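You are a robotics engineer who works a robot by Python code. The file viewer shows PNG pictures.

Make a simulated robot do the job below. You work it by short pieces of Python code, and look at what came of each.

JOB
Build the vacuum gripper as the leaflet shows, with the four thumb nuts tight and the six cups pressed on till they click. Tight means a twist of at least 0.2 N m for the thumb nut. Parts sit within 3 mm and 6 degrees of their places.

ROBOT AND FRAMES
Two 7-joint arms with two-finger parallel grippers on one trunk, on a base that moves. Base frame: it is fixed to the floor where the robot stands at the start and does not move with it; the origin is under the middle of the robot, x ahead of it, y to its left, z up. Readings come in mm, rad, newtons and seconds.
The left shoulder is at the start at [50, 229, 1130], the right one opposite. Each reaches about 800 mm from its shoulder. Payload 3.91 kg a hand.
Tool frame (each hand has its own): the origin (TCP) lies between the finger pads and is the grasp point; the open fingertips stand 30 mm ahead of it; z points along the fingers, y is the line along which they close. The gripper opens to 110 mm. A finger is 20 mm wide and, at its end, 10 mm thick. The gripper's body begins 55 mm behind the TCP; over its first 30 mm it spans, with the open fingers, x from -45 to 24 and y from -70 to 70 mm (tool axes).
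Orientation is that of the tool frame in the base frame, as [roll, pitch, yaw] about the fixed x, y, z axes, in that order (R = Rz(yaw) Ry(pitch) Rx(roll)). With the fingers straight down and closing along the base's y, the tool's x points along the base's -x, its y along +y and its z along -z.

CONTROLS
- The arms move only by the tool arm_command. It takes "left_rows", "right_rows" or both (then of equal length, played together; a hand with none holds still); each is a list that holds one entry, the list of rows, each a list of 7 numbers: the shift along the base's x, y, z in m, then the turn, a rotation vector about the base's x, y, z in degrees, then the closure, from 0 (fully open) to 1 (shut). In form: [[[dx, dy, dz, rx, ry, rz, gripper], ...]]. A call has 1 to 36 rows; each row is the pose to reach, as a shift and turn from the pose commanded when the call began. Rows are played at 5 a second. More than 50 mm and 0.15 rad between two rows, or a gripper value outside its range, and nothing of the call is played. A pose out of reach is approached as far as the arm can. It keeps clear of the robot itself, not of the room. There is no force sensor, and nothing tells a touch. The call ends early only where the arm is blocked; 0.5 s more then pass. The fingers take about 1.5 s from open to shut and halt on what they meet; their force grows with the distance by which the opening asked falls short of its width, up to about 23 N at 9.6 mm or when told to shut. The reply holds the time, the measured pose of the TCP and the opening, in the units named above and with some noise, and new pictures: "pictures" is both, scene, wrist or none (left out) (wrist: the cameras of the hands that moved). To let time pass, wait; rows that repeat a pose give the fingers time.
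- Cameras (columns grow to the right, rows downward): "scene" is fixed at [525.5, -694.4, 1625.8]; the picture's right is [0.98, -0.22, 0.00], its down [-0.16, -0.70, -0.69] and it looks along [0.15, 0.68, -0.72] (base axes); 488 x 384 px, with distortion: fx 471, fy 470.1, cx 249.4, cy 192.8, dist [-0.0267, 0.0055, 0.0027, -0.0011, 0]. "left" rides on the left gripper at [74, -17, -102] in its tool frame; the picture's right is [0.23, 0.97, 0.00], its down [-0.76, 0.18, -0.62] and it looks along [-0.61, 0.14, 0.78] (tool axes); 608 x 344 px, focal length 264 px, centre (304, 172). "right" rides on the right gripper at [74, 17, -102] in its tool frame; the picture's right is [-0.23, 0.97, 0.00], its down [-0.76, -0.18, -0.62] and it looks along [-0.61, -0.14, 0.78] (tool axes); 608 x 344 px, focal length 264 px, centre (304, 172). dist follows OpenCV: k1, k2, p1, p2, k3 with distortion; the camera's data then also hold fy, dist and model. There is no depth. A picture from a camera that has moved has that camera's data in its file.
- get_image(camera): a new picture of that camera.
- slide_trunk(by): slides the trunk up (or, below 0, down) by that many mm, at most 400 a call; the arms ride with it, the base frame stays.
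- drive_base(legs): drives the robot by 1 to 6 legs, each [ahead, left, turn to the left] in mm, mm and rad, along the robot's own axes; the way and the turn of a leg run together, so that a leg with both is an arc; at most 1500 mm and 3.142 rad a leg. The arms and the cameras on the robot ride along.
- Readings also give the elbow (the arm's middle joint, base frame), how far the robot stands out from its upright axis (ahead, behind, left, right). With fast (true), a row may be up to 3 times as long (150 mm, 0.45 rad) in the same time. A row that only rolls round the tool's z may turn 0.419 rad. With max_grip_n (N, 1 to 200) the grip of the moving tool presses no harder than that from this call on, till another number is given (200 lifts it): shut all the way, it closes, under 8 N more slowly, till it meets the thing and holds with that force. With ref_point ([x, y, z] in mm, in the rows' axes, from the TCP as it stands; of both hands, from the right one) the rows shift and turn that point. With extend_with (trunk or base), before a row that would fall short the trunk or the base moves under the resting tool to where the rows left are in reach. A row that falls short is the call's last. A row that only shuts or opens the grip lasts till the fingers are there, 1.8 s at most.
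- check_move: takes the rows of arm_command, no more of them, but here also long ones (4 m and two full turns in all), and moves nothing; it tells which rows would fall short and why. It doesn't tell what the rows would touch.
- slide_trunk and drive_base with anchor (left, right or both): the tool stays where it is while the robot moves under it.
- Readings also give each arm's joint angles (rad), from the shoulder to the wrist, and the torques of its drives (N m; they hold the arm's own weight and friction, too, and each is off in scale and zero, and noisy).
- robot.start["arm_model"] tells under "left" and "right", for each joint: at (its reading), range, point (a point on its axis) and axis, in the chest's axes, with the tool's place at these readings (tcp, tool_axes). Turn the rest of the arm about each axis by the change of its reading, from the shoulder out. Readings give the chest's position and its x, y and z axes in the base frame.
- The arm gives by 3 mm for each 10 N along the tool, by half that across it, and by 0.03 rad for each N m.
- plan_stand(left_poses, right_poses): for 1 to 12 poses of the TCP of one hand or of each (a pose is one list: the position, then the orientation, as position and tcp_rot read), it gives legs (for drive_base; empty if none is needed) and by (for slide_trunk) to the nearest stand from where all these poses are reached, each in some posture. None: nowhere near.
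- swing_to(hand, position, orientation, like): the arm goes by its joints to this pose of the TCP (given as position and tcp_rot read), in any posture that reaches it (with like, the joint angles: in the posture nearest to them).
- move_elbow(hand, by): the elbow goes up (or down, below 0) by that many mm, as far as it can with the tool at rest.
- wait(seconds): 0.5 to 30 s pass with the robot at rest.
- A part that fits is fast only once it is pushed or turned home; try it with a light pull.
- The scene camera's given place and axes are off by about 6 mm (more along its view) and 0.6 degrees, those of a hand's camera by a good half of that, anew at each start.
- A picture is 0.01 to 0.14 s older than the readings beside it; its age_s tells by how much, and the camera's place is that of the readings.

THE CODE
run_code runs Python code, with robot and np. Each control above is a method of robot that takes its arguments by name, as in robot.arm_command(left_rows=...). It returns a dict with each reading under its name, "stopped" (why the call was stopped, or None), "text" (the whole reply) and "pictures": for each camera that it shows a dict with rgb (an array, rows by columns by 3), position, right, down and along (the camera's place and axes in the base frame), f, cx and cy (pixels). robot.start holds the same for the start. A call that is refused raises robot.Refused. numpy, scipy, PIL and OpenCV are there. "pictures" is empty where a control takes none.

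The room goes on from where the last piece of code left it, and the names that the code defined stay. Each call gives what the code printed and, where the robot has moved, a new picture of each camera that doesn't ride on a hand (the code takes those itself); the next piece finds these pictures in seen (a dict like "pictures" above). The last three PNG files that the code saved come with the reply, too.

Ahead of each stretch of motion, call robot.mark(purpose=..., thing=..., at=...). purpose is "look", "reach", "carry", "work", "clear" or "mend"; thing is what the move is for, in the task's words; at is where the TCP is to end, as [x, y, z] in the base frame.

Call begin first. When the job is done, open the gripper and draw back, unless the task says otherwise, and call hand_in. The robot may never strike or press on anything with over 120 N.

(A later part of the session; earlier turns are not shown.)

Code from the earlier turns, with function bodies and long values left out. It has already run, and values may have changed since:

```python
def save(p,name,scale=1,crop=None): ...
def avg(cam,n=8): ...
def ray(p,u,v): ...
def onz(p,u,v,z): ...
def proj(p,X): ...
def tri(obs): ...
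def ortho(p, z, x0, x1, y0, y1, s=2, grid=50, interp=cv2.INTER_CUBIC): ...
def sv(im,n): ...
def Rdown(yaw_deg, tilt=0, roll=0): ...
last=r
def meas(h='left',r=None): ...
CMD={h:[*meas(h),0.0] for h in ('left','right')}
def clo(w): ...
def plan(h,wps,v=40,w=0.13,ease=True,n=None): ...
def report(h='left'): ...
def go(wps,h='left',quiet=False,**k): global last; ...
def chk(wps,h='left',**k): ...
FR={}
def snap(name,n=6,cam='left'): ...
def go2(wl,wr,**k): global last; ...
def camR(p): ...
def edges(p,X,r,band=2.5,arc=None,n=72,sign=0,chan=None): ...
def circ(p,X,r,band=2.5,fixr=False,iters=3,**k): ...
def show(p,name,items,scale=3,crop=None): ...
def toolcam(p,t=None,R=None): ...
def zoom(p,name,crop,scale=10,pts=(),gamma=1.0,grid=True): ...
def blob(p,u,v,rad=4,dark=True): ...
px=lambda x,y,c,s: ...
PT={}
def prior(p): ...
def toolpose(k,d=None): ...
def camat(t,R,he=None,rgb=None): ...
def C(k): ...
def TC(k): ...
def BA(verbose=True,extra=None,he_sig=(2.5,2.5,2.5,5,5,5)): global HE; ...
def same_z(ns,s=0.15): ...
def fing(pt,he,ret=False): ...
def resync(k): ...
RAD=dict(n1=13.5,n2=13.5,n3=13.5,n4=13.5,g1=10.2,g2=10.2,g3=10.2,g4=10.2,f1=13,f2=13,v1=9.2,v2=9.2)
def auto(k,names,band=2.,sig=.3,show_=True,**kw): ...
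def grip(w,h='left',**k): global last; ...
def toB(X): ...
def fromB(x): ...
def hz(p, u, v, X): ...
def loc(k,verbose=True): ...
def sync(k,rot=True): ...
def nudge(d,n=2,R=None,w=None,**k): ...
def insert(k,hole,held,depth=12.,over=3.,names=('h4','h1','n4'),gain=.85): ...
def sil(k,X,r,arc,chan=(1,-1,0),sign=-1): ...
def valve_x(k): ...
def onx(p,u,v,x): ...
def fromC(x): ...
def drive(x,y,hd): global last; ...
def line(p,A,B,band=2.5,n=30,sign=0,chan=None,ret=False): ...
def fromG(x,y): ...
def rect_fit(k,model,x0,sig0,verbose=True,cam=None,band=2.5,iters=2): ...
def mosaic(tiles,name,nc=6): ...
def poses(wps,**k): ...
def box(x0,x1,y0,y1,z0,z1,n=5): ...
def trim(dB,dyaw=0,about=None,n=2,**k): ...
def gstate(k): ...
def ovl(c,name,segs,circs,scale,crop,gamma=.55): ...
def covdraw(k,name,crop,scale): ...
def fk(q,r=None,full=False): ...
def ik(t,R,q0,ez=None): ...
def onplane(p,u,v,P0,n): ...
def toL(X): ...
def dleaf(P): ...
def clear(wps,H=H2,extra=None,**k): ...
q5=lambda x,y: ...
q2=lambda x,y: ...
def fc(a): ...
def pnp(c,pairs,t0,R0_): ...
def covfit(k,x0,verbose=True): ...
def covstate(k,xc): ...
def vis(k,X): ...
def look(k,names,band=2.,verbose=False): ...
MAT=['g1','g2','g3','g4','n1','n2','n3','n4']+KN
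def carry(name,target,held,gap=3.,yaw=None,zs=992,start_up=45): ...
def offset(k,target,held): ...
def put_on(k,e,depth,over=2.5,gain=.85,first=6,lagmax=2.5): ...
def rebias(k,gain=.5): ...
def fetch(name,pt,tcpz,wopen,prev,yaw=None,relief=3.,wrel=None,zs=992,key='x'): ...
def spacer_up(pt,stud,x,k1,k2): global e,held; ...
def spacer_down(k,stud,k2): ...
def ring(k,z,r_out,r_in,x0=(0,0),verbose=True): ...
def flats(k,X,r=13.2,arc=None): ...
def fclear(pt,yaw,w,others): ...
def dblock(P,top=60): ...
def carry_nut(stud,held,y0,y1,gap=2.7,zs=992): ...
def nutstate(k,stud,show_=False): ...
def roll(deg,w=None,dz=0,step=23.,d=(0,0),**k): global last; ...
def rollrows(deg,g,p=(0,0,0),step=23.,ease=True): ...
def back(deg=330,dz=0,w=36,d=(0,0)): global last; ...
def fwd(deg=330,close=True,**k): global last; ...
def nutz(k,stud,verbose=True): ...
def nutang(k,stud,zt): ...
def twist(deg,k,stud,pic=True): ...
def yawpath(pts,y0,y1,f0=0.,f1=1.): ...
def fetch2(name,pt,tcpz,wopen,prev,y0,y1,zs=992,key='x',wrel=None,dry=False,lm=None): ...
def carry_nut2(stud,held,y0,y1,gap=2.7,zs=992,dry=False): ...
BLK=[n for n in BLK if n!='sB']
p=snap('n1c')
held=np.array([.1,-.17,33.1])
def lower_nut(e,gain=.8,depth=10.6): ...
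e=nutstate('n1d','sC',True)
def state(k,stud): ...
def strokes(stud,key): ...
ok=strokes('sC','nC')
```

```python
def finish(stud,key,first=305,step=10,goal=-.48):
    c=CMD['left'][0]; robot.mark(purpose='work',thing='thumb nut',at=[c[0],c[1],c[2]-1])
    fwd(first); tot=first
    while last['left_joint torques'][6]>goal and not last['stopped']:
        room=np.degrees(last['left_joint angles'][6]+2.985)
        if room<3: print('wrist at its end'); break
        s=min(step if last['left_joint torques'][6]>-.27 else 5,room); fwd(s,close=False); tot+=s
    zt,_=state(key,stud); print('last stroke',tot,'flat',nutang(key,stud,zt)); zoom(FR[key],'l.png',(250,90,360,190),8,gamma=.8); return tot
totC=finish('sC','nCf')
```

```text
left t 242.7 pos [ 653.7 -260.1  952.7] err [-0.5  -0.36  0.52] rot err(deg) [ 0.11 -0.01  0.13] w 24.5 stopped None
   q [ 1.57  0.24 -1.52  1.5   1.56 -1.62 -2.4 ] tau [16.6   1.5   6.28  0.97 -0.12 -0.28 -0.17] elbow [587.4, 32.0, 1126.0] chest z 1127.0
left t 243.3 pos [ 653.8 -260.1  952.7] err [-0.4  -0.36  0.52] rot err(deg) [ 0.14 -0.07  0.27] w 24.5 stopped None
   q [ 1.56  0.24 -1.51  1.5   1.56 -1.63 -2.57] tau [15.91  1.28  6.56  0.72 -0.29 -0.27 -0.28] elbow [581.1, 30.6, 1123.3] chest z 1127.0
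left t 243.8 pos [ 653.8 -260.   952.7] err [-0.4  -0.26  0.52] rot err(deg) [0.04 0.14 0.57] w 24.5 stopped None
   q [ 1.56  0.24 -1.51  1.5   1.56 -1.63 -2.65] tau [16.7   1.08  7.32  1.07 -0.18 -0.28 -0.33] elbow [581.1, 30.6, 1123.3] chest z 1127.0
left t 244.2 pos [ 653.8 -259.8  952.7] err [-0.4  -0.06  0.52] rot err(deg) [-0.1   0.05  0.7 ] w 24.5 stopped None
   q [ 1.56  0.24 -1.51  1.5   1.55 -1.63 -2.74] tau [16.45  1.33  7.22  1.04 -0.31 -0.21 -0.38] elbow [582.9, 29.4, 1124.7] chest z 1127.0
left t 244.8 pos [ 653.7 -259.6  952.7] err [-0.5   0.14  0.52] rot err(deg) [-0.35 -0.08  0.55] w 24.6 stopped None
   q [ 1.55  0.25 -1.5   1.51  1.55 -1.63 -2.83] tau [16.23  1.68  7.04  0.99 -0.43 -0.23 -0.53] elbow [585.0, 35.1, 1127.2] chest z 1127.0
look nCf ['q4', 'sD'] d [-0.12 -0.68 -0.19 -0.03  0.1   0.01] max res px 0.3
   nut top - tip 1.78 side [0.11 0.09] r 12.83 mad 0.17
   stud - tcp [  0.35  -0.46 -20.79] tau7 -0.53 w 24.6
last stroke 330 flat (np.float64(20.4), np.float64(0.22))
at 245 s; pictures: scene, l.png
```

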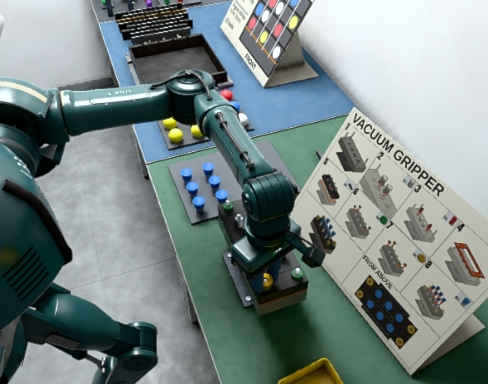

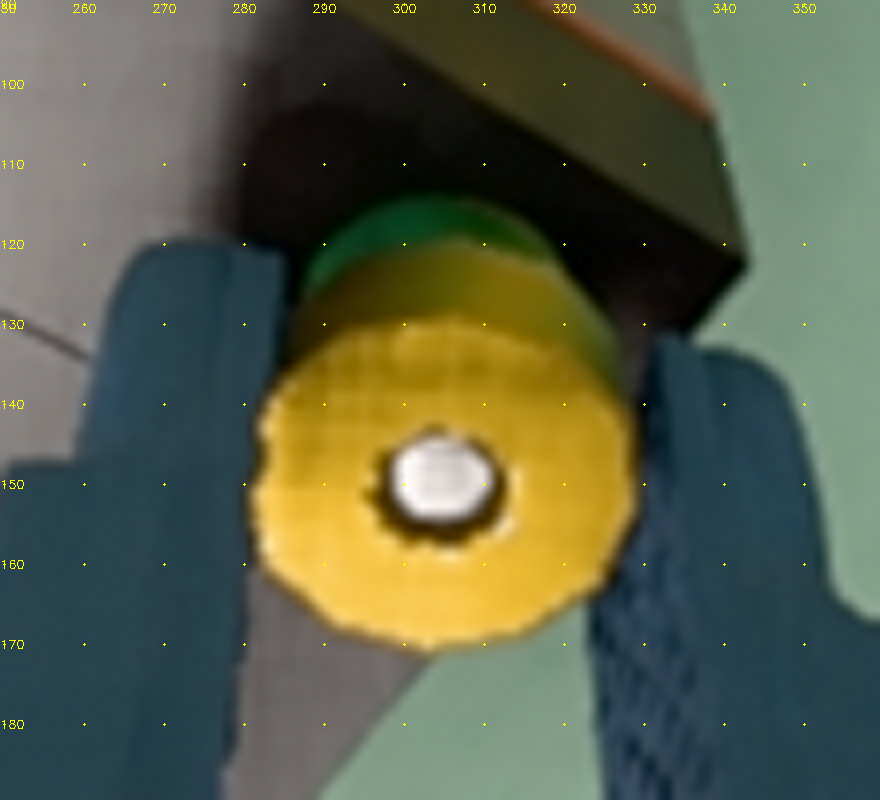

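```python
_plan0=plan if '_plan0' not in globals() else _plan0
def plan(h,wps,**k):
    rows,end=_plan0(h,wps,**k); A=np.array(rows)
    if np.abs(A[:,3:5]).max()<1e-3:
        A[:,3:5]=0; A[:,5]=np.degrees(np.unwrap(np.r_[0,np.radians(A[:,5])]))[1:]
    return A.tolist(),end
BLK=[n for n in BLK if n!='sC']
yaw=87-totC; print(np.degrees((CMD['left'][1]*Rdown(yaw).inv()).as_rotvec()))
w=fetch2('thumb nut','n3',841.5,37,'thumb nut',yaw,-15,wrel=37,dry=True)
print(np.array(plan('left',w)[0])[:,5].round())
```

```text
[-0. -0. -0.]
36 rows: every row is in reach
(hand-leaflet, forearm axis-leaflet, wall, lowest z, ik err): [(177, 300, 442, 926, 0), (183, 303, 435, 936, 0), (187, 307, 427, 947, 0), (187, 307, 416, 954, 0), (186, 307, 407, 961, 0), (180, 305, 399, 961, 0), (171, 303, 392, 961, 0), (163, 300, 387, 961, 0), (157, 297, 384, 960, 0), (152, 294, 382, 960, 0), (148, 289, 381, 960, 0), (146, 284, 378, 959, 0), (141, 278, 376, 959, 0), (137, 272, 376, 959, 0), (135, 267, 377, 959, 0), (130, 261, 380, 958, 0), (122, 255, 384, 958, 0), (114, 250, 384, 958, 0), (108, 246, 379, 957, 0), (105, 242, 375, 957, 0), (105, 239, 372, 957, 0), (104, 236, 370, 955, 0), (103, 231, 369, 945, 0), (102, 226, 360, 935, 0), (99, 222, 352, 925, 0), (102, 218, 345, 915, 0), (111, 216, 340, 905, 0), (121, 214, 335, 895, 0), (125, 213, 332, 885, 0), (121, 213, 331, 875, 0), (112, 211, 331, 862, 0), (105, 208, 334, 848, 0), (101, 203, 334, 832, 0), (98, 199, 334, 818, 0), (96, 197, 334, 813, 0), (96, 197, 334, 811, 0)]
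q end [ 1.36  1.13 -1.59  1.58  1.48 -1.36  0.34]
[  2.   7.  13.  21.  28.  36.  43.  51.  58.  65.  73.  80.  88.  95. 102. 110. 117. 125. 132. 140. 147. 154. 162. 169. 177. 184. 192. 199. 206. 214. 221. 228. 228.
 228. 228. 228.]
at 245 s; pictures: scene
```

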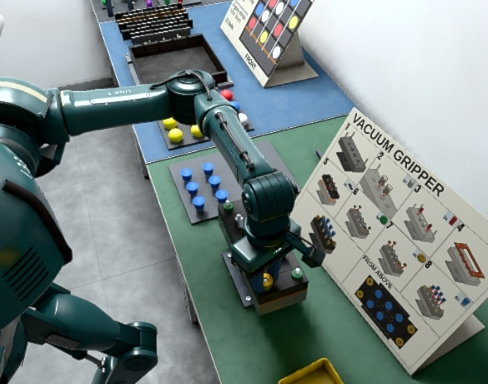

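```python
x=fetch2('thumb nut','n3',841.5,37,'thumb nut',yaw,-15,wrel=37,key='n3a')
save(FR['n3a'],'l.png',2)
```

```text
left t 245.9 pos [ 654.3 -259.7  953.1] err [0.1  0.04 0.92] rot err(deg) [-0.22 -0.07  0.03] w 37.5 stopped None
   q [ 1.55  0.25 -1.5   1.51  1.55 -1.63 -2.84] tau [14.31 -0.2   5.67  0.74 -0.1   0.22 -0.13] elbow [585.0, 35.1, 1127.2] chest z 1127.0
left t 253.4 pos [709.9 120.9 841.2] err [-1.37  0.5  -0.3 ] rot err(deg) [ 0.15  0.2  -0.16] w 37.5 stopped None
   q [ 1.36  1.13 -1.59  1.58  1.48 -1.36  0.33] tau [11.08  1.8   5.94  1.5   0.    0.26 -0.21] elbow [458.0, 267.1, 1093.3] chest z 1126.9
look n3a ['n2', 'n3'] d [ 0.39  0.07 -0.03 -0.06 -0.06 -0.01] max res px 0.18
n3 in tool [-0.65 -0.77 19.23]
at 253 s; pictures: scene, l.png
```

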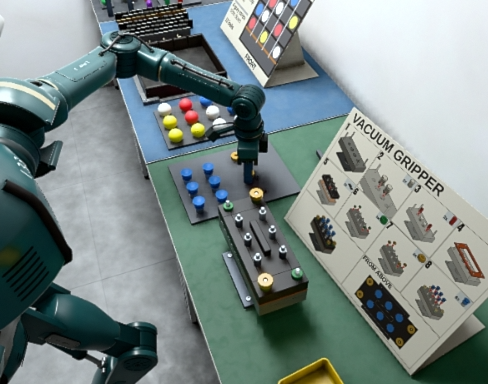

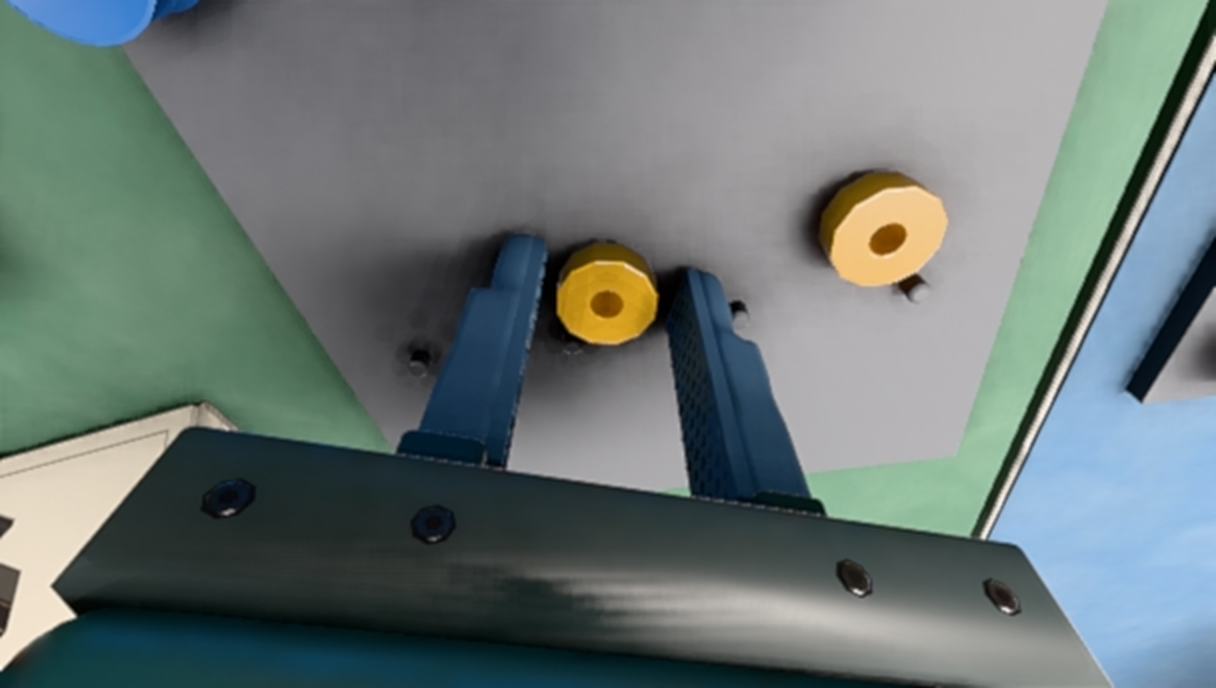

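```python
grip(0); MAT.remove('n3'); snap('n3b'); X=ring('n3b',19.25,13.2,4.3,x0=(-.5,-.15)); held=np.array([X[0],X[1],19.25+13.7]); print(held)
assert 23<last['left_width']<27
q,_=ik(PT['sA']+[0,0,25],Rdown(95),np.array([1.5,.7,-1.45,1.8,1.55,-1.65,2.9])); print(q)
carry_nut2('sA',held,-15,95)
p=snap('n3c'); look('n3c',[n for n in BLK if n!='sA']+MAT,verbose=True); X=ring('n3c',19.25,13.2,4.3,x0=held[:2]); e=offset('n3c',PT['sA'],held)
save(p,'l.png',2); zoom(p,'l0.png',(250,90,360,190),8,gamma=.8)
```

```text
left t 254.2 pos [711.9 120.7 840.8] err [ 0.63  0.3  -0.7 ] rot err(deg) [ 0.15  0.2  -0.16] w 26.2 stopped None
   q [ 1.36  1.13 -1.59  1.58  1.48 -1.36  0.33] tau [11.14  2.97  5.5   1.43 -0.04  0.11 -0.14] elbow [458.0, 267.1, 1093.3] chest z 1126.9
ring n3b hole [-0.42 -0.16 19.25] 4.3 0.04 outer [-0.72 -0.36] 0.06 
[-0.42 -0.16 32.95]
[ 1.51  0.88 -1.43  2.    1.57 -1.67  2.92]
19 rows: every row is in reach
left t 258.4 pos [624.3 -62.1 966.7] err [-2.03  0.53  0.05] rot err(deg) [-0.39 -0.12 -0.37] w 26.2 stopped None
   q [ 1.62  0.9  -1.53  2.    1.64 -1.62  2.91] tau [11.25 -0.75  5.83  0.79 -0.05  0.26 -0.08] elbow [513.9, 217.7, 1136.0] chest z 1125.0
   q3 [-0.08 -0.08] 7.17 0.08 72 True
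   q6 [0.02 0.15] 6.85 0.11 58 True
   sc2 [0.09 1.05] 5.27 0.13 48 False
   k2 [0.33 0.04] 14.36 0.09 51 True
look n3c ['q3', 'q6', 'k2'] d [ 0.51 -0.9  -0.12 -0.07  0.17  0.06] max res px 0.36
ring n3c hole [-0.26 -0.2  19.25] 4.43 0.17 outer [ 0.02 -0.16] 0.09 NOT USED
held - target [-1.06  0.45  2.28] tilt [-0.35  0.24 86.53]
at 258 s; pictures: scene, l.png, l0.png
```

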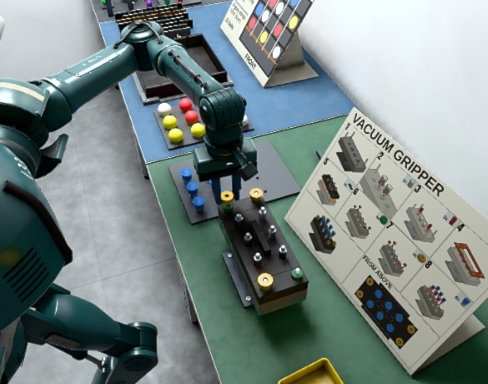

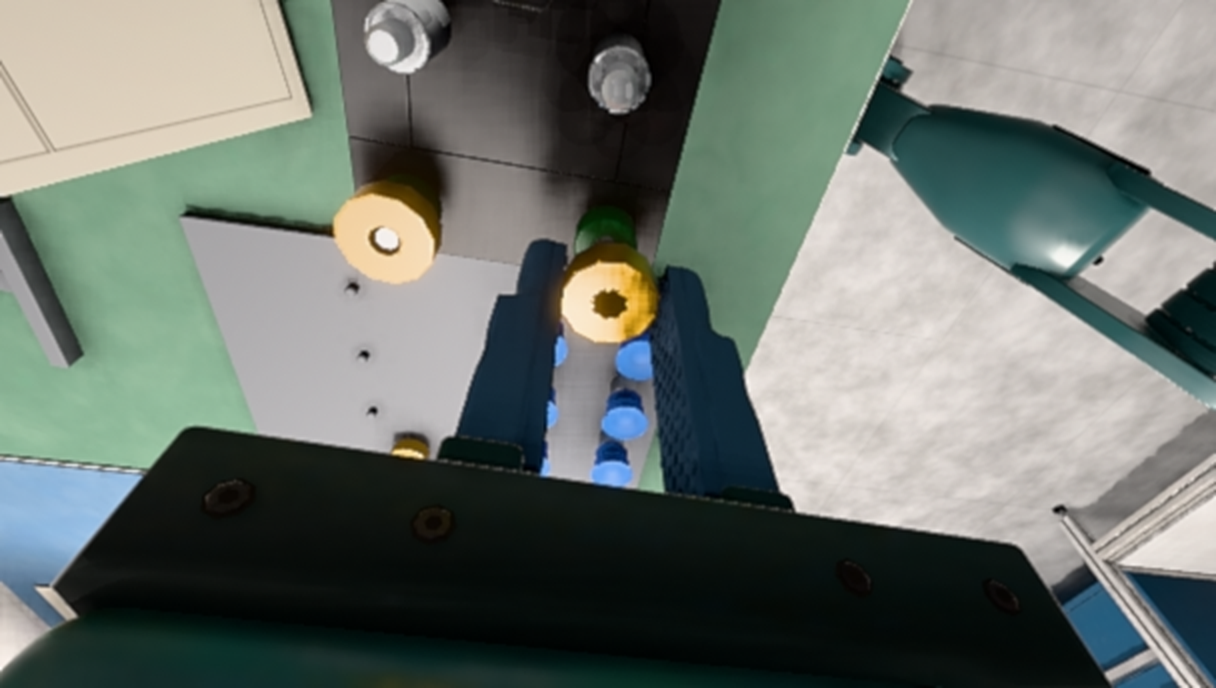

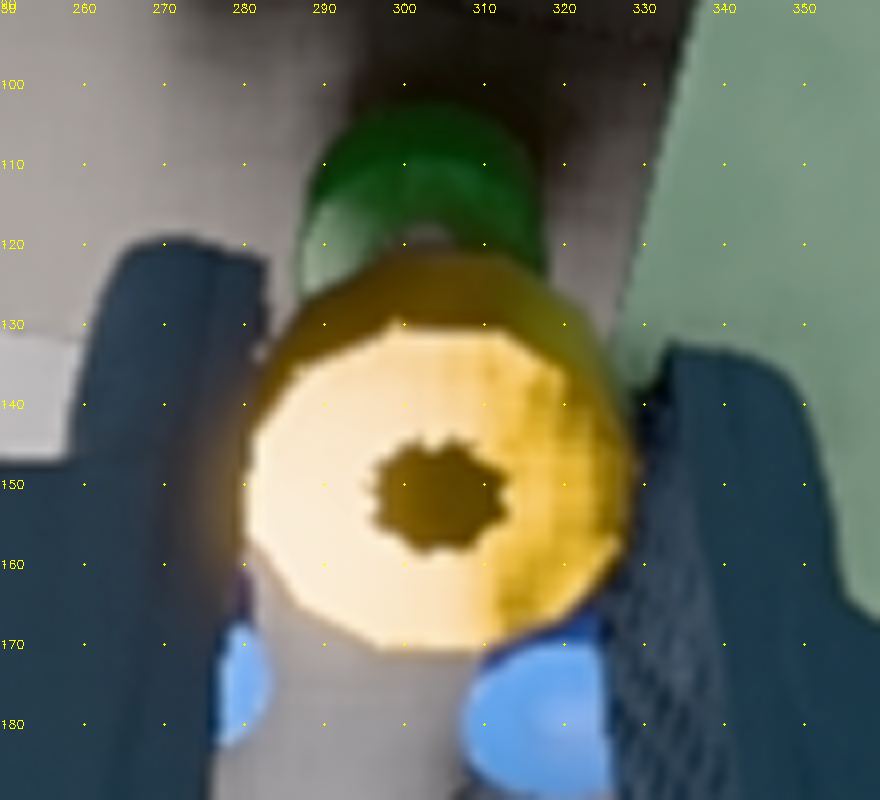

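```python
lower_nut(e)
e=nutstate('n3d','sA',True); nutz('n3d','sA')
if e[2]<-7:
    ok=strokes('sA','nA'); print(ok)
    zoom(FR['nAo2'] if ok else snap('x'),'l.png',(250,90,360,190),8,gamma=.8)
```

```text
left t 259.7 pos [626.8 -62.1 956.4] err [-0.38  0.89  2.62] rot err(deg) [-0.39 -0.18 -0.37] w 26.2 stopped None
   q [ 1.6   0.89 -1.54  2.    1.61 -1.61  2.91] tau [ 9.8   0.04  4.4   1.19 -0.18  0.52 -0.04] elbow [513.7, 218.6, 1135.3] chest z 1125.1
look n3d ['q3', 'q6', 'k2'] d [-0.09 -0.03  0.01  0.1   0.08 -0.32] max res px 0.18
   nut bottom - tip [-0.09 -0.06 -7.75] z lag 2.42 tau7 -0.04 q7 2.908 w 26.2
   nut top - tip 5.89 side [-0.02 -0.01] r 12.78 mad 0.12
left t 263.1 pos [626.7 -62.6 953.9] err [-0.48  0.39  0.12] rot err(deg) [ 0.   -0.23  0.18] w 26.2 stopped None
   q [ 1.57  0.89 -1.5   2.    1.59 -1.63 -2.58] tau [ 9.57  0.35  4.36  0.41 -0.56  0.61 -0.16] elbow [514.3, 216.3, 1127.3] chest z 1123.6
look nAs0 ['q2', 'q3', 'n2', 'k2', 'k4', 'k5'] d [ 0.11 -0.2   0.75  1.02  0.56  3.09] max res px 0.44
   nut top - tip 4.67 side [-0.09 -0.19] r 13.12 mad 0.14
   stud - tcp [ -0.03   0.47 -24.08] tau7 -0.16 w 26.2
left t 266.9 pos [626.4 -63.4 952.5] err [-0.78 -0.41 -1.28] rot err(deg) [0.05 0.1  0.03] w 35.8 stopped None
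   q [ 1.62  0.89 -1.56  2.    1.62 -1.6   2.92] tau [11.33  0.22  5.89  0.73 -0.01  0.1  -0.1 ] elbow [518.0, 214.7, 1131.7] chest z 1121.7
look nAo0 ['q3', 'q6', 'k1', 'k2', 'k4', 'k5'] d [-0.06 -0.5  -0.1   0.54 -0.26 -1.76] max res px 0.57
   nut top - tip 4.81 side [0.04 0.01] r 12.78 mad 0.11
   stud - tcp [  0.11   1.14 -21.76] tau7 -0.1 w 35.8
left t 271.0 pos [625.4 -63.2 952.3] err [-1.78 -0.21 -1.48] rot err(deg) [-0.05 -0.11 -0.16] w 25.7 stopped None
   q [ 1.55  0.89 -1.5   2.    1.58 -1.63 -2.58] tau [12.66 -0.2   6.52  0.19 -0.47  0.42 -0.18] elbow [516.0, 215.7, 1125.6] chest z 1125.0
left t 275.0 pos [626.6 -61.3 950.9] err [-0.64  1.01 -1.78] rot err(deg) [-0.18  0.08  0.14] w 35.8 stopped None
   q [ 1.59  0.89 -1.53  2.    1.6  -1.61  2.92] tau [11.02  0.04  6.12  0.51 -0.05  0.15 -0.13] elbow [515.3, 218.3, 1129.3] chest z 1123.9
look nAo1 ['q3', 'q6', 'k1', 'k2', 'k4', 'k5'] d [ 0.31 -0.39  0.16  0.73  0.08 -1.  ] max res px 0.66
   nut top - tip 3.98 side [0. 0.] r 12.76 mad 0.1
   stud - tcp [ -0.33  -0.23 -20.38] tau7 -0.13 w 35.8
left t 279.0 pos [626.8 -62.2 950.7] err [-0.44  0.11 -1.98] rot err(deg) [ 0.1   0.07 -0.34] w 25.8 stopped None
   q [ 1.55  0.89 -1.49  2.    1.58 -1.63 -2.59] tau [13.45 -0.04  7.   -0.09 -0.65  0.28 -0.17] elbow [515.5, 215.8, 1121.5] chest z 1124.9
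left t 283.1 pos [627.4 -63.  950.9] err [ 0.35 -0.56 -0.68] rot err(deg) [0.11 0.1  0.2 ] w 35.7 stopped None
   q [ 1.58  0.89 -1.53  2.    1.6  -1.61  2.91] tau [11.82 -0.69  5.95  0.83  0.09  0.17 -0.09] elbow [516.8, 216.0, 1128.7] chest z 1124.1
look nAo2 ['q3', 'q6', 'k1', 'k2', 'k4', 'k5'] d [ 0.19 -0.36 -0.36 -0.08  0.02 -0.72] max res px 0.57
   nut top - tip 2.74 side [-0.05 -0.02] r 12.8 mad 0.13
   stud - tcp [ -1.03  -0.08 -19.17] tau7 -0.09 w 35.7
True
at 283 s; pictures: scene, l.png
```

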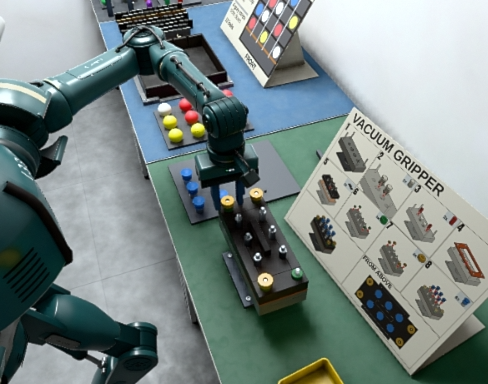

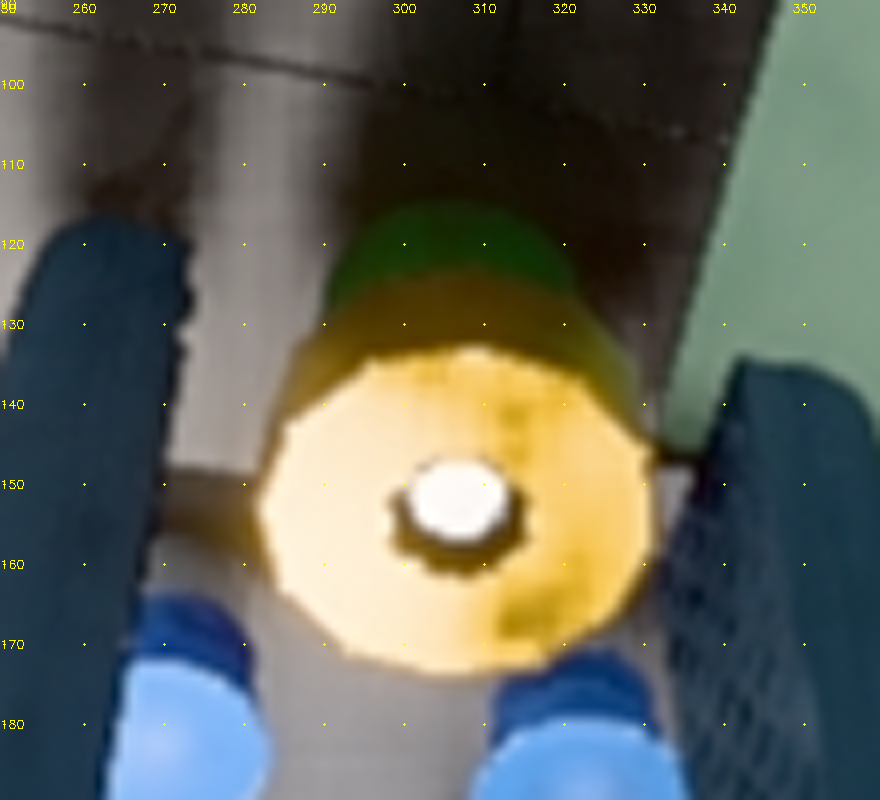

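```python
totA=finish('sA','nAf',first=320,step=8)
```

```text
left t 286.9 pos [625.4 -62.3 949.7] err [-1.65  0.14 -1.88] rot err(deg) [0.22 0.35 0.14] w 25.8 stopped None
   q [ 1.54  0.89 -1.49  2.    1.58 -1.63 -2.67] tau [13.87  0.13  8.22 -0.29 -0.51  0.22 -0.26] elbow [515.9, 212.9, 1122.3] chest z 1125.4
left t 287.4 pos [626.8 -62.  951.6] err [-0.25  0.44  0.02] rot err(deg) [ 0.02 -0.03  0.  ] w 26.0 stopped None
   q [ 1.54  0.89 -1.49  2.    1.58 -1.63 -2.81] tau [13.14  0.1   7.23  0.33 -0.23  0.03 -0.28] elbow [515.9, 212.9, 1122.3] chest z 1125.4
left t 287.9 pos [626.7 -61.7 951.9] err [-0.35  0.74  0.32] rot err(deg) [-0.16 -0.06 -0.33] w 25.7 stopped None
   q [ 1.54  0.89 -1.48  2.    1.58 -1.64 -2.9 ] tau [12.64  1.39  7.17  0.25 -0.4  -0.04 -0.27] elbow [515.0, 217.3, 1118.2] chest z 1125.4
left t 288.9 pos [627.  -62.5 951.8] err [-0.05 -0.06  0.22] rot err(deg) [-0.09  0.06 -0.16] w 25.7 stopped None
   q [ 1.54  0.89 -1.48  2.    1.58 -1.64 -2.99] tau [13.25  1.34  6.82 -0.59 -0.7  -0.01 -0.14] elbow [515.0, 217.3, 1118.2] chest z 1125.4
wrist at its end
look nAf ['q3', 'n2', 'k4', 'k5'] d [-0.77  0.27  0.2   0.22  0.44  0.61] max res px 0.28
   nut top - tip 1.73 side [-0.01 -0.01] r 12.9 mad 0.15
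   stud - tcp [  0.08   0.25 -20.03] tau7 -0.14 w 25.7
last stroke 337.92743703812505 flat (np.float64(8.2), np.float64(0.18))
at 289 s; pictures: scene, l.png
```

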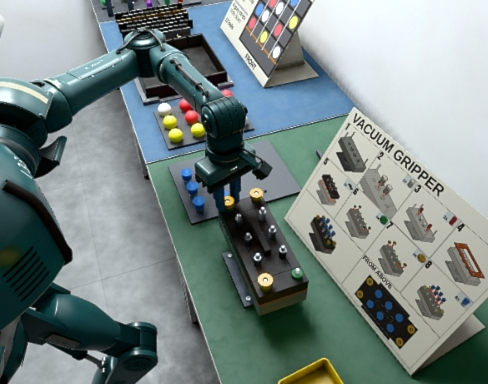

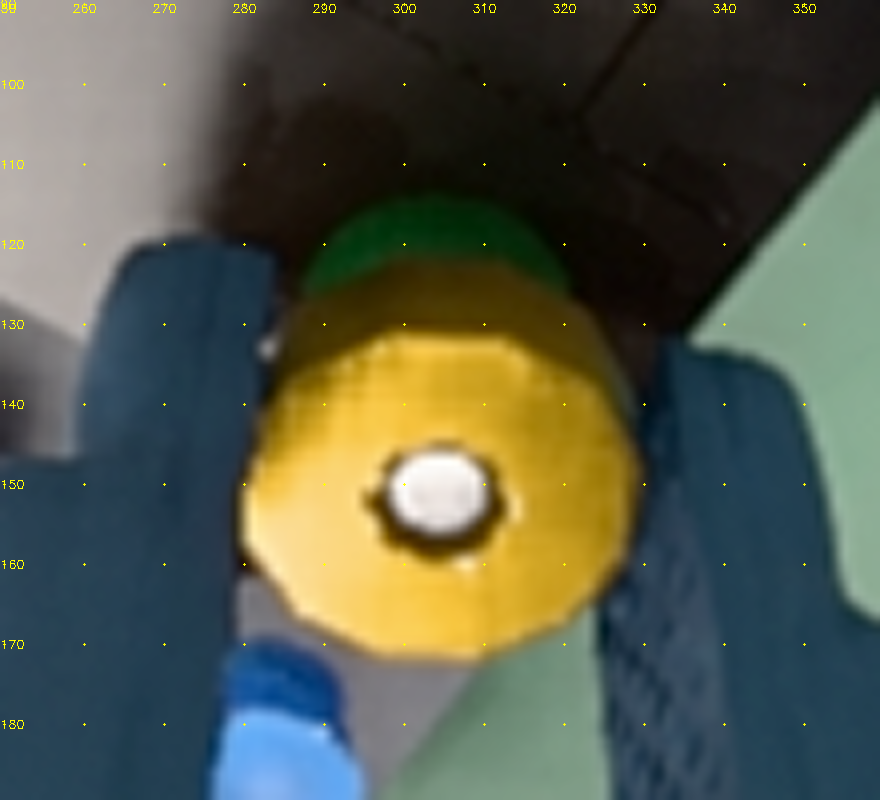

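```python
c=CMD['left'][0]; robot.mark(purpose='work',thing='thumb nut',at=list(c))
back(63.6,w=34); yawA=95-totA+63.6
fwd(8); yawA-=8
zt,_=state('nAg','sA'); print('flat',nutang('nAg','sA',zt),'finger',(yawA+90)%30)
for i in range(5):
    if last['left_joint torques'][6]<-.48: break
    s=8 if last['left_joint torques'][6]>-.3 else 5
    fwd(s,close=False); yawA-=s
    zt,_=state('nAg','sA'); print('flat',nutang('nAg','sA',zt),'finger',(yawA+90)%30)
zoom(FR['nAg'],'l.png',(250,90,360,190),8,gamma=.8)
```

```text
left t 290.7 pos [627.9 -61.7 951.1] err [ 0.85  0.74 -0.48] rot err(deg) [-0.2  -0.12  0.01] w 33.4 stopped None
   q [ 1.56  0.89 -1.51  2.    1.59 -1.62 -1.88] tau [11.77  0.66  5.56  0.48  0.05  0.29 -0.08] elbow [515.7, 218.6, 1125.3] chest z 1125.4
left t 291.8 pos [626.9 -62.7 953. ] err [-0.15 -0.26  1.42] rot err(deg) [-0.07 -0.28 -0.01] w 26.0 stopped None
   q [ 1.56  0.89 -1.5   2.    1.58 -1.62 -2.01] tau [11.21  0.52  5.42  1.53  0.1  -0.17 -0.26] elbow [515.6, 213.1, 1123.8] chest z 1125.4
look nAg ['q2', 'q3', 'q5', 'q6', 'k1', 'k2', 'k4', 'k5'] d [ 0.62 -0.25 -0.7  -0.06  0.52  2.5 ] max res px 0.38
   nut top - tip 1.88 side [ 0.01 -0.09] r 13.2 mad 0.15
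   stud - tcp [ -1.41   0.34 -20.58] tau7 -0.26 w 26.0
flat (np.float64(6.1), np.float64(0.14)) finger 22.672562961874945
left t 292.3 pos [626.9 -62.8 953. ] err [-0.15 -0.36  1.42] rot err(deg) [-0.36 -0.32 -0.09] w 25.8 stopped None
   q [ 1.55  0.89 -1.5   2.    1.58 -1.62 -2.15] tau [10.95  1.56  5.74  0.79 -0.14 -0.29 -0.29] elbow [514.3, 213.6, 1123.6] chest z 1125.4
look nAg ['q2', 'q3', 'q6', 'k1', 'k2', 'k4', 'k5'] d [ 0.68  0.01 -0.59  0.29  0.38  2.42] max res px 0.45
   nut top - tip 1.84 side [0.   0.03] r 13.14 mad 0.1
   stud - tcp [ -1.29   0.39 -20.59] tau7 -0.29 w 25.8
flat (np.float64(6.7), np.float64(0.15)) finger 14.672562961874945
left t 293.0 pos [626.6 -62.9 953.1] err [-0.45 -0.46  1.52] rot err(deg) [-0.25 -0.2  -0.51] w 25.3 stopped None
   q [ 1.55  0.89 -1.49  2.    1.58 -1.63 -2.3 ] tau [11.31  1.41  5.6   0.42 -0.24 -0.27 -0.12] elbow [514.3, 213.6, 1123.6] chest z 1125.4
look nAg ['q2', 'q3', 'k1', 'k4', 'k5'] d [ 0.52 -0.32 -0.45  0.2   0.51  1.96] max res px 0.43
   nut top - tip 1.89 side [-0.03 -0.18] r 13.23 mad 0.19
   stud - tcp [ -1.11   0.66 -20.66] tau7 -0.12 w 25.3
flat (np.float64(5.6), np.float64(0.14)) finger 6.672562961874945
left t 293.5 pos [626.5 -62.9 953.1] err [-0.55 -0.46  1.52] rot err(deg) [-0.46 -0.26  0.39] w 24.6 stopped None
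   q [ 1.55  0.89 -1.49  2.    1.58 -1.63 -2.43] tau [12.05  1.15  5.95  0.94 -0.31 -0.28 -0.34] elbow [513.0, 216.7, 1120.1] chest z 1125.4
look nAg ['q2', 'q3', 'k4', 'k5'] d [ 0.49  0.3  -0.31  0.49  0.16  0.84] max res px 0.31
   nut top - tip 1.67 side [0.01 0.02] r 13.18 mad 0.13
   stud - tcp [ -1.     0.65 -20.71] tau7 -0.34 w 24.6
flat (np.float64(5.6), np.float64(0.12)) finger 28.672562961874945
left t 294.0 pos [626.4 -63.  951.7] err [-0.65 -0.56  0.12] rot err(deg) [-0.16 -0.38  0.23] w 24.5 stopped None
   q [ 1.54  0.89 -1.48  2.    1.58 -1.63 -2.51] tau [12.07  1.08  5.95  0.22 -0.34 -0.27 -0.43] elbow [517.0, 217.0, 1121.2] chest z 1125.4
look nAg ['q2', 'q3', 'n2', 'k1', 'k4', 'k5'] d [ 0.92 -0.64  0.2   0.91  0.37  3.15] max res px 0.57
   nut top - tip 1.49 side [-0.03 -0.08] r 13.14 mad 0.17
   stud - tcp [ -0.66   0.81 -20.47] tau7 -0.43 w 24.5
flat (np.float64(2.7), np.float64(0.11)) finger 23.672562961874945
left t 294.6 pos [626.3 -62.9 951.7] err [-0.75 -0.46  0.12] rot err(deg) [-0.29 -0.28  0.36] w 24.6 stopped None
   q [ 1.55  0.89 -1.5   2.    1.58 -1.62 -2.6 ] tau [12.05  0.7   5.84  0.29 -0.31 -0.13 -0.57] elbow [515.4, 218.1, 1123.8] chest z 1126.6
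look nAg ['q3', 'sc2', 'n2', 'k2', 'k4', 'k5'] d [ 0.44 -0.38 -0.51 -0.35  0.48 -0.43] max res px 0.76
   nut top - tip 1.71 side [-0.06 -0.12] r 13.05 mad 0.18
   stud - tcp [ -0.34   0.69 -20.44] tau7 -0.57 w 24.6
flat (np.float64(29.0), np.float64(0.08)) finger 18.672562961874945
at 295 s; pictures: scene, l.png
```

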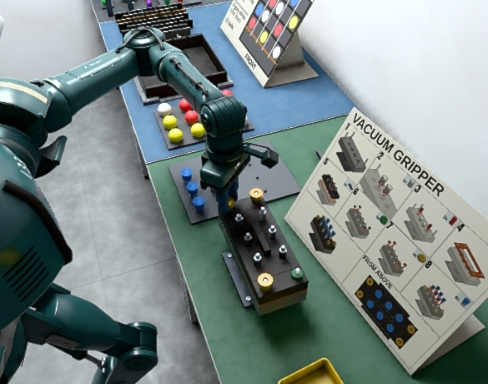

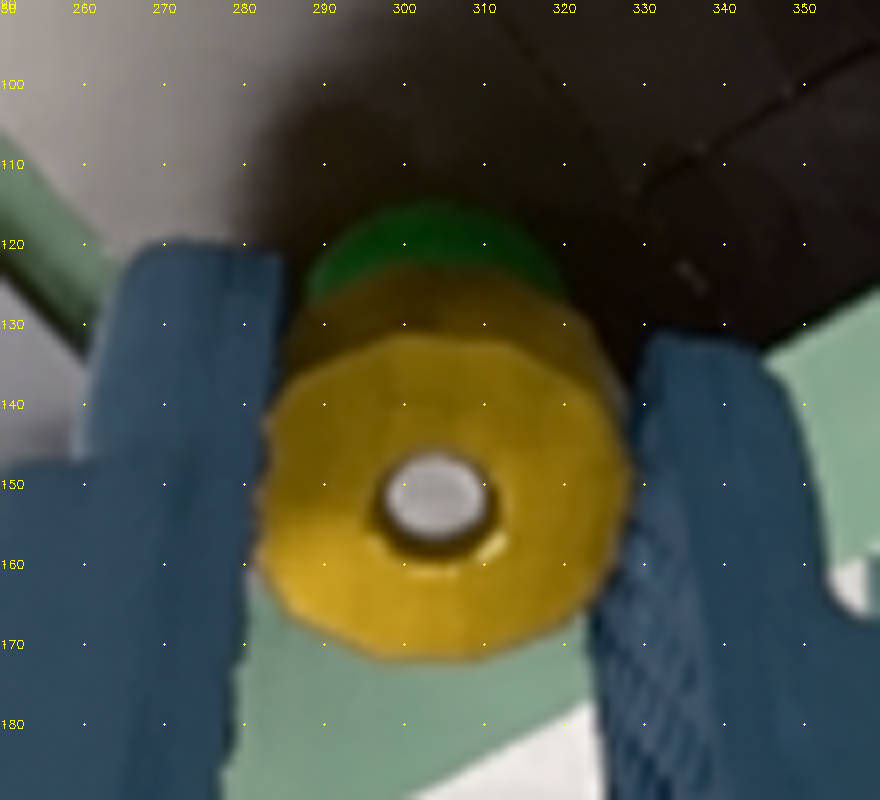

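```python
BLK=[n for n in BLK if n!='sA']
print(yawA,np.degrees((CMD['left'][1]*Rdown(yawA).inv()).as_rotvec()))
w=fetch2('thumb nut','n2',841.5,37,'thumb nut',yawA,-103,wrel=37,dry=True)
x=fetch2('thumb nut','n2',841.5,37,'thumb nut',yawA,-103,wrel=37,key='n2a')
save(FR['n2a'],'l.png',2)
```

```text
-221.32743703812505 [0. 0. 0.]
22 rows: every row is in reach
(hand-leaflet, forearm axis-leaflet, wall, lowest z, ik err): [(153, 290, 418, 925, 0), (159, 295, 415, 935, 0), (165, 299, 411, 947, 0), (157, 297, 401, 956, 0), (149, 292, 392, 961, 0), (144, 286, 384, 959, 0), (143, 280, 378, 957, 0), (140, 273, 374, 950, 0), (144, 267, 369, 941, 0), (144, 262, 364, 932, 0), (143, 259, 360, 923, 0), (148, 257, 357, 914, 0), (154, 256, 356, 905, 0), (161, 257, 356, 896, 0), (161, 260, 357, 887, 0), (163, 264, 352, 878, 0), (166, 266, 346, 865, 0), (167, 264, 344, 847, 0), (164, 260, 344, 831, 0), (162, 257, 344, 818, 0), (162, 256, 344, 813, 0), (161, 256, 344, 811, 0)]
q end [ 1.36  1.27 -1.61  1.55  1.51 -1.33 -1.37]
left t 295.1 pos [626.7 -61.1 951.3] err [-0.35  1.34 -0.28] rot err(deg) [ 0.09 -0.38 -0.1 ] w 37.7 stopped None
   q [ 1.56  0.89 -1.5   2.    1.58 -1.63 -2.61] tau [12.37 -0.32  5.67  0.87 -0.1   0.14 -0.15] elbow [515.4, 218.1, 1123.8] chest z 1126.5
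left t 299.6 pos [694.2 190.5 842. ] err [-0.22  0.96  0.5 ] rot err(deg) [0.09 0.13 0.18] w 37.7 stopped None
   q [ 1.34  1.28 -1.57  1.55  1.5  -1.35 -1.36] tau [ 9.8   2.05  6.04  1.17 -0.01  0.25 -0.16] elbow [420.6, 292.0, 1099.7] chest z 1125.9
look n2a ['n2'] d [ 0.66 -0.07  0.05 -0.01 -0.06  0.  ] max res px 0.2
n2 in tool [-0.91 -0.25 19.87]
at 300 s; pictures: scene, l.png
```

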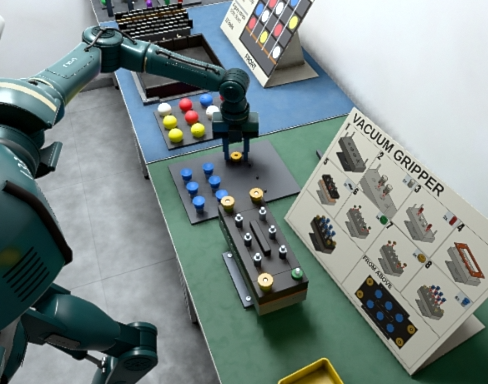

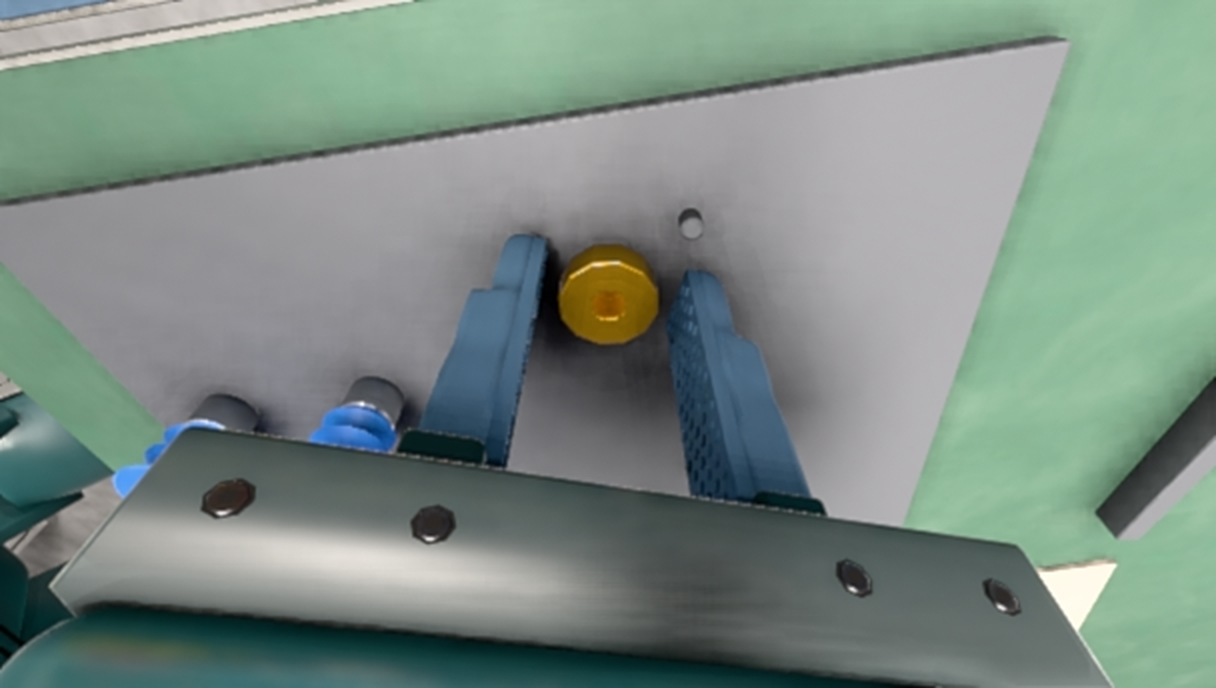

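```python
grip(0); MAT.remove('n2'); snap('n2b'); X=ring('n2b',19.8,13.2,4.3,x0=(-.7,-.17)); held=np.array([X[0],X[1],19.8+13.7]); print(held)
assert 23<last['left_width']<27; wpick=last['left_width']
q,_=ik(PT['sD']+[0,0,25],Rdown(100),np.array([1.5,.3,-1.5,1.4,1.55,-1.65,2.9])); print(q)
carry_nut2('sD',held,-103,100,dry=True)
carry_nut2('sD',held,-103,100)
p=snap('n2c'); look('n2c',[n for n in BLK if n!='sD']+MAT,verbose=True); X=ring('n2c',19.8,13.2,4.3,x0=held[:2]); e=offset('n2c',PT['sD'],held)
save(p,'l.png',2); zoom(p,'l0.png',(250,90,360,190),8,gamma=.8)
```

```text
left t 300.4 pos [694.2 190.5 842. ] err [-0.22  0.96  0.5 ] rot err(deg) [0.09 0.13 0.18] w 24.9 stopped None
   q [ 1.34  1.28 -1.57  1.55  1.5  -1.35 -1.36] tau [ 9.78  1.98  6.05  1.25 -0.04  0.18 -0.17] elbow [420.6, 292.0, 1099.7] chest z 1125.9
ring n2b hole [-1.51  0.   19.8 ] 3.39 0.14 outer [-1.15 -0.32] 0.05 NOT USED
[-0.7  -0.17 33.5 ]
[ 1.56  0.2  -1.48  1.24  1.53 -1.65  2.93]
32 rows: every row is in reach
(hand-leaflet, forearm axis-leaflet, wall, lowest z, ik err): [(162, 257, 345, 818, 0), (166, 262, 346, 838, 0), (171, 267, 347, 859, 0), (167, 263, 351, 872, 0), (159, 255, 350, 881, 0), (152, 248, 346, 889, 0), (146, 241, 343, 898, 0), (141, 236, 342, 906, 0), (137, 233, 342, 915, 0), (132, 230, 343, 924, 0), (129, 228, 345, 932, 0), (126, 228, 348, 941, 0), (122, 230, 353, 949, 0), (120, 232, 359, 958, 0), (117, 232, 366, 958, 0), (115, 233, 374, 958, 0), (117, 235, 377, 958, 0), (119, 239, 372, 959, 0), (120, 243, 368, 959, 0), (120, 247, 366, 959, 0), (121, 250, 364, 959, 0), (123, 254, 363, 960, 0), (124, 258, 364, 960, 0), (126, 262, 366, 960, 0), (129, 266, 369, 961, 0), (132, 270, 373, 961, 0), (135, 274, 379, 961, 0), (139, 278, 385, 961, 0), (138, 277, 392, 953, 0), (135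, 273, 391, 945, 0), (132, 270, 391, 939, 0), (130, 269, 391, 937, 0)]
q end [ 1.6   0.2  -1.51  1.23  1.58 -1.64  2.93]
32 rows: every row is in reach
left t 307.1 pos [ 715.1 -251.9  967.8] err [-0.72  0.46  0.59] rot err(deg) [-0.03 -0.16 -0.1 ] w 24.9 stopped None
   q [ 1.64  0.2  -1.57  1.24  1.63 -1.61  2.93] tau [16.12  0.64  5.9   0.57  0.    0.27 -0.15] elbow [584.6, 19.4, 1142.8] chest z 1122.6
   q4 [ 0.5 -0. ] 6.73 0.1 62 False
   sc1 [-0.42  0.29] 4.71 0.15 56 True
look n2c ['sc1'] d [ 0.29 -0.29 -0.25 -0.3  -0.37  0.08] max res px 0.33
ring n2c hole [-0.97 -0.16 19.8 ] 4.45 0.21 outer [-0.52 -0.25] 0.1 NOT USED
held - target [-0.25  0.93  3.34] tilt [-0.06 -0.08 91.77]
at 307 s; pictures: scene, l.png, l0.png
```

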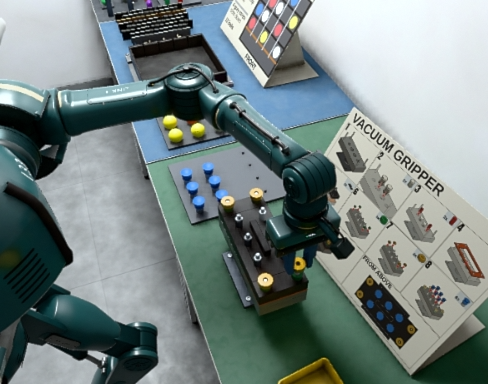

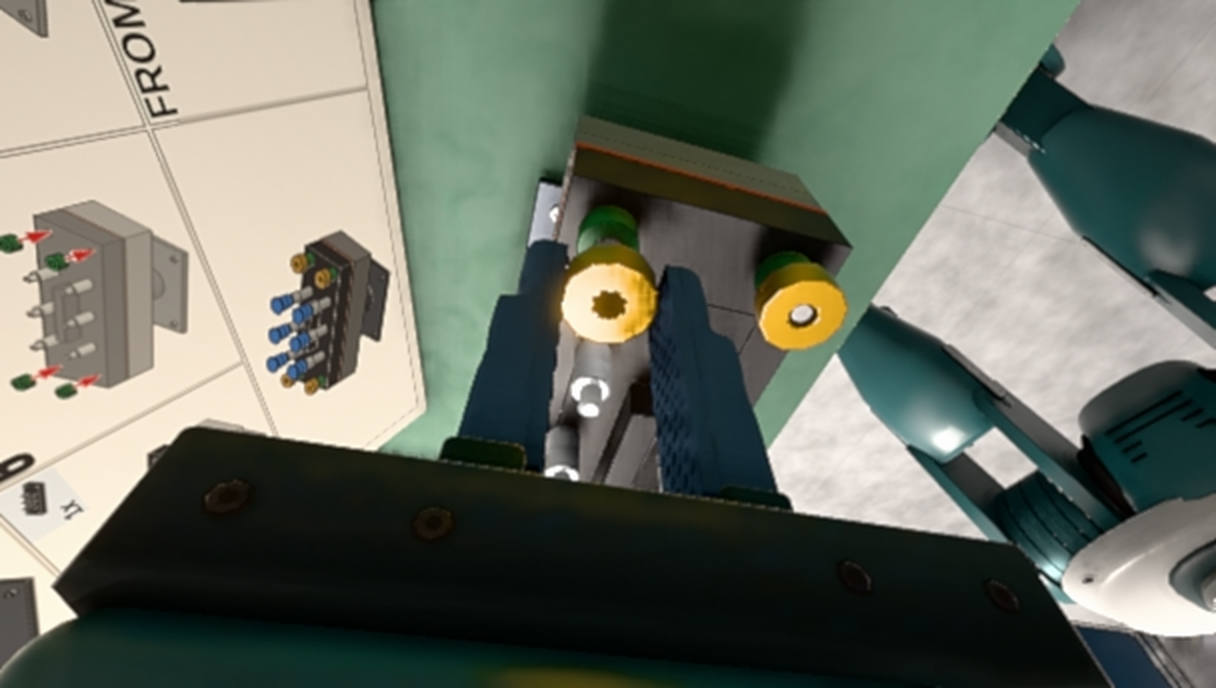

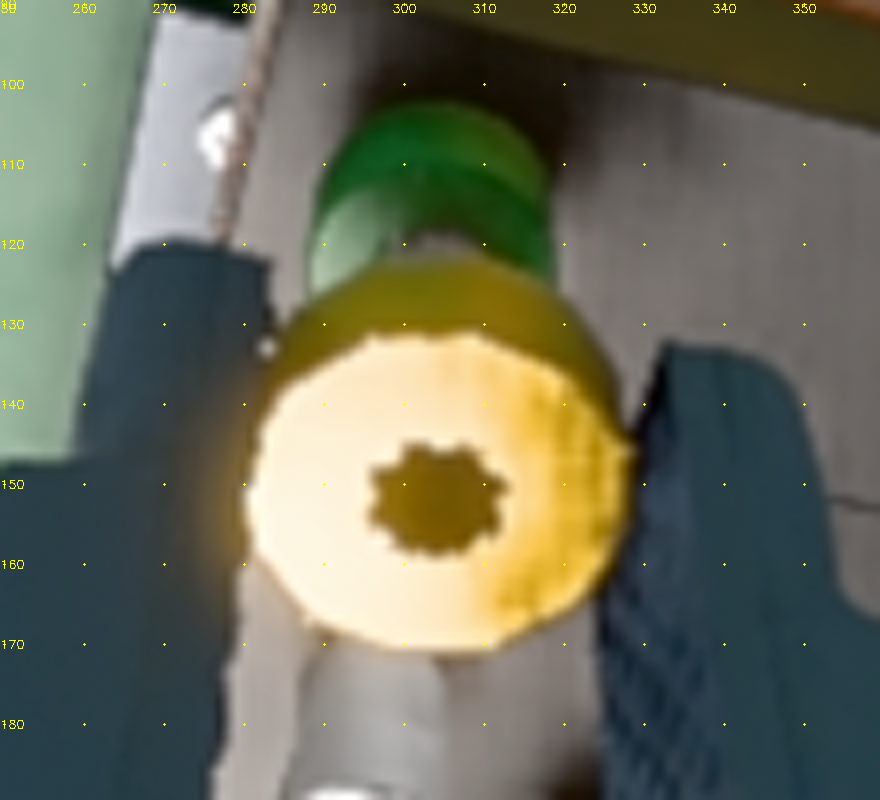

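```python
for s in 'ABCD':
    PT['t'+s]=PT['s'+s]+[0,0,1.8]; RAD['t'+s]=12.95
BLK+=['tA','tB','tC']
held=np.array([-.95,-.17,33.5])
look('n2c',[n for n in BLK if n not in('sD','sc1','sc2')],verbose=True); e=offset('n2c',PT['sD'],held)
c=C('n2c'); 
for k,s in (('n2c','sD'),('n3c','sA'),('n1c','sC')):
    c=C(k); t,R=toolpose(k); f=circ(c,PT[s]+[0,0,-23.25],10.,band=1.5,arc=(np.degrees(np.arctan2(*R.apply([1,0,0])[1::-1]))-70,np.degrees(np.arctan2(*R.apply([1,0,0])[1::-1]))+70)); print(k,'spacer foot',(f['X']-PT[s])[:2],f['r'],f['mad'],f['n'])
```

```text
q4 [0.18 0.1 ] 6.74 0.11 62 False
   tC [0.25 0.01] 12.94 0.1 72 True
look n2c ['tC'] d [-0.05 -0.44  0.03 -0.29 -0.53 -0.01] max res px 0.33
held - target [-0.63  1.03  3.62] tilt [-0.07 -0.09 91.76]
n2c spacer foot [-0.09  0.62] 9.870746944230103 0.06998479878345767 72
n3c spacer foot [0.28 0.08] 10.039510413465345 0.08540112887203365 72
n1c spacer foot [0.18 0.74] 9.73294464112528 0.0826250418820803 72
at 307 s; pictures: none, as the robot has not moved
```

```python
e=np.array([-.5,.9,3.5]); lower_nut(e)
e=nutstate('n2d','sD',True); nutz('n2d','sD')
if e[2]<-6.9:
    ok=strokes('sD','nD'); print(ok)
    zoom(FR['nDo2'] if ok else snap('x'),'l.png',(250,90,360,190),8,gamma=.8)
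```

```text
left t 308.8 pos [ 714.5 -251.8  958. ] err [-1.72  1.28  4.89] rot err(deg) [ 0.07 -0.08 -0.16] w 24.4 stopped None
   q [ 1.62  0.2  -1.57  1.24  1.61 -1.6   2.93] tau [11.54 -1.17  4.35  0.84  0.    0.77 -0.13] elbow [583.8, 14.4, 1138.7] chest z 1122.4
look n2d ['q4', 'tC'] d [ 0.19 -0.03 -0.31 -0.02 -0.1   0.04] max res px 0.15
   nut bottom - tip [-0.44  0.37 -7.28] z lag 4.12 tau7 -0.13 q7 2.927 w 24.4
   nut top - tip 6.39 side [-0.3  -0.13] r 12.73 mad 0.12
left t 312.2 pos [ 715.7 -252.1  955.5] err [-0.52  0.98  2.39] rot err(deg) [ 0.09 -0.13  0.05] w 24.4 stopped None
   q [ 1.59  0.2  -1.54  1.24  1.57 -1.62 -2.57] tau [14.34 -0.5   4.89  0.83 -0.22  1.13 -0.24] elbow [584.0, 15.5, 1128.0] chest z 1126.7
look nDs0 ['q1', 'q5', 'sc2'] d [-0.44 -0.78  0.15 -0.19  0.66  0.74] max res px 0.59
   nut top - tip 5.98 side [-0.03 -0.07] r 12.94 mad 0.15
   stud - tcp [  0.36   0.31 -24.91] tau7 -0.24 w 24.4
nut did not advance
False
at 312 s; pictures: scene, l.png
```

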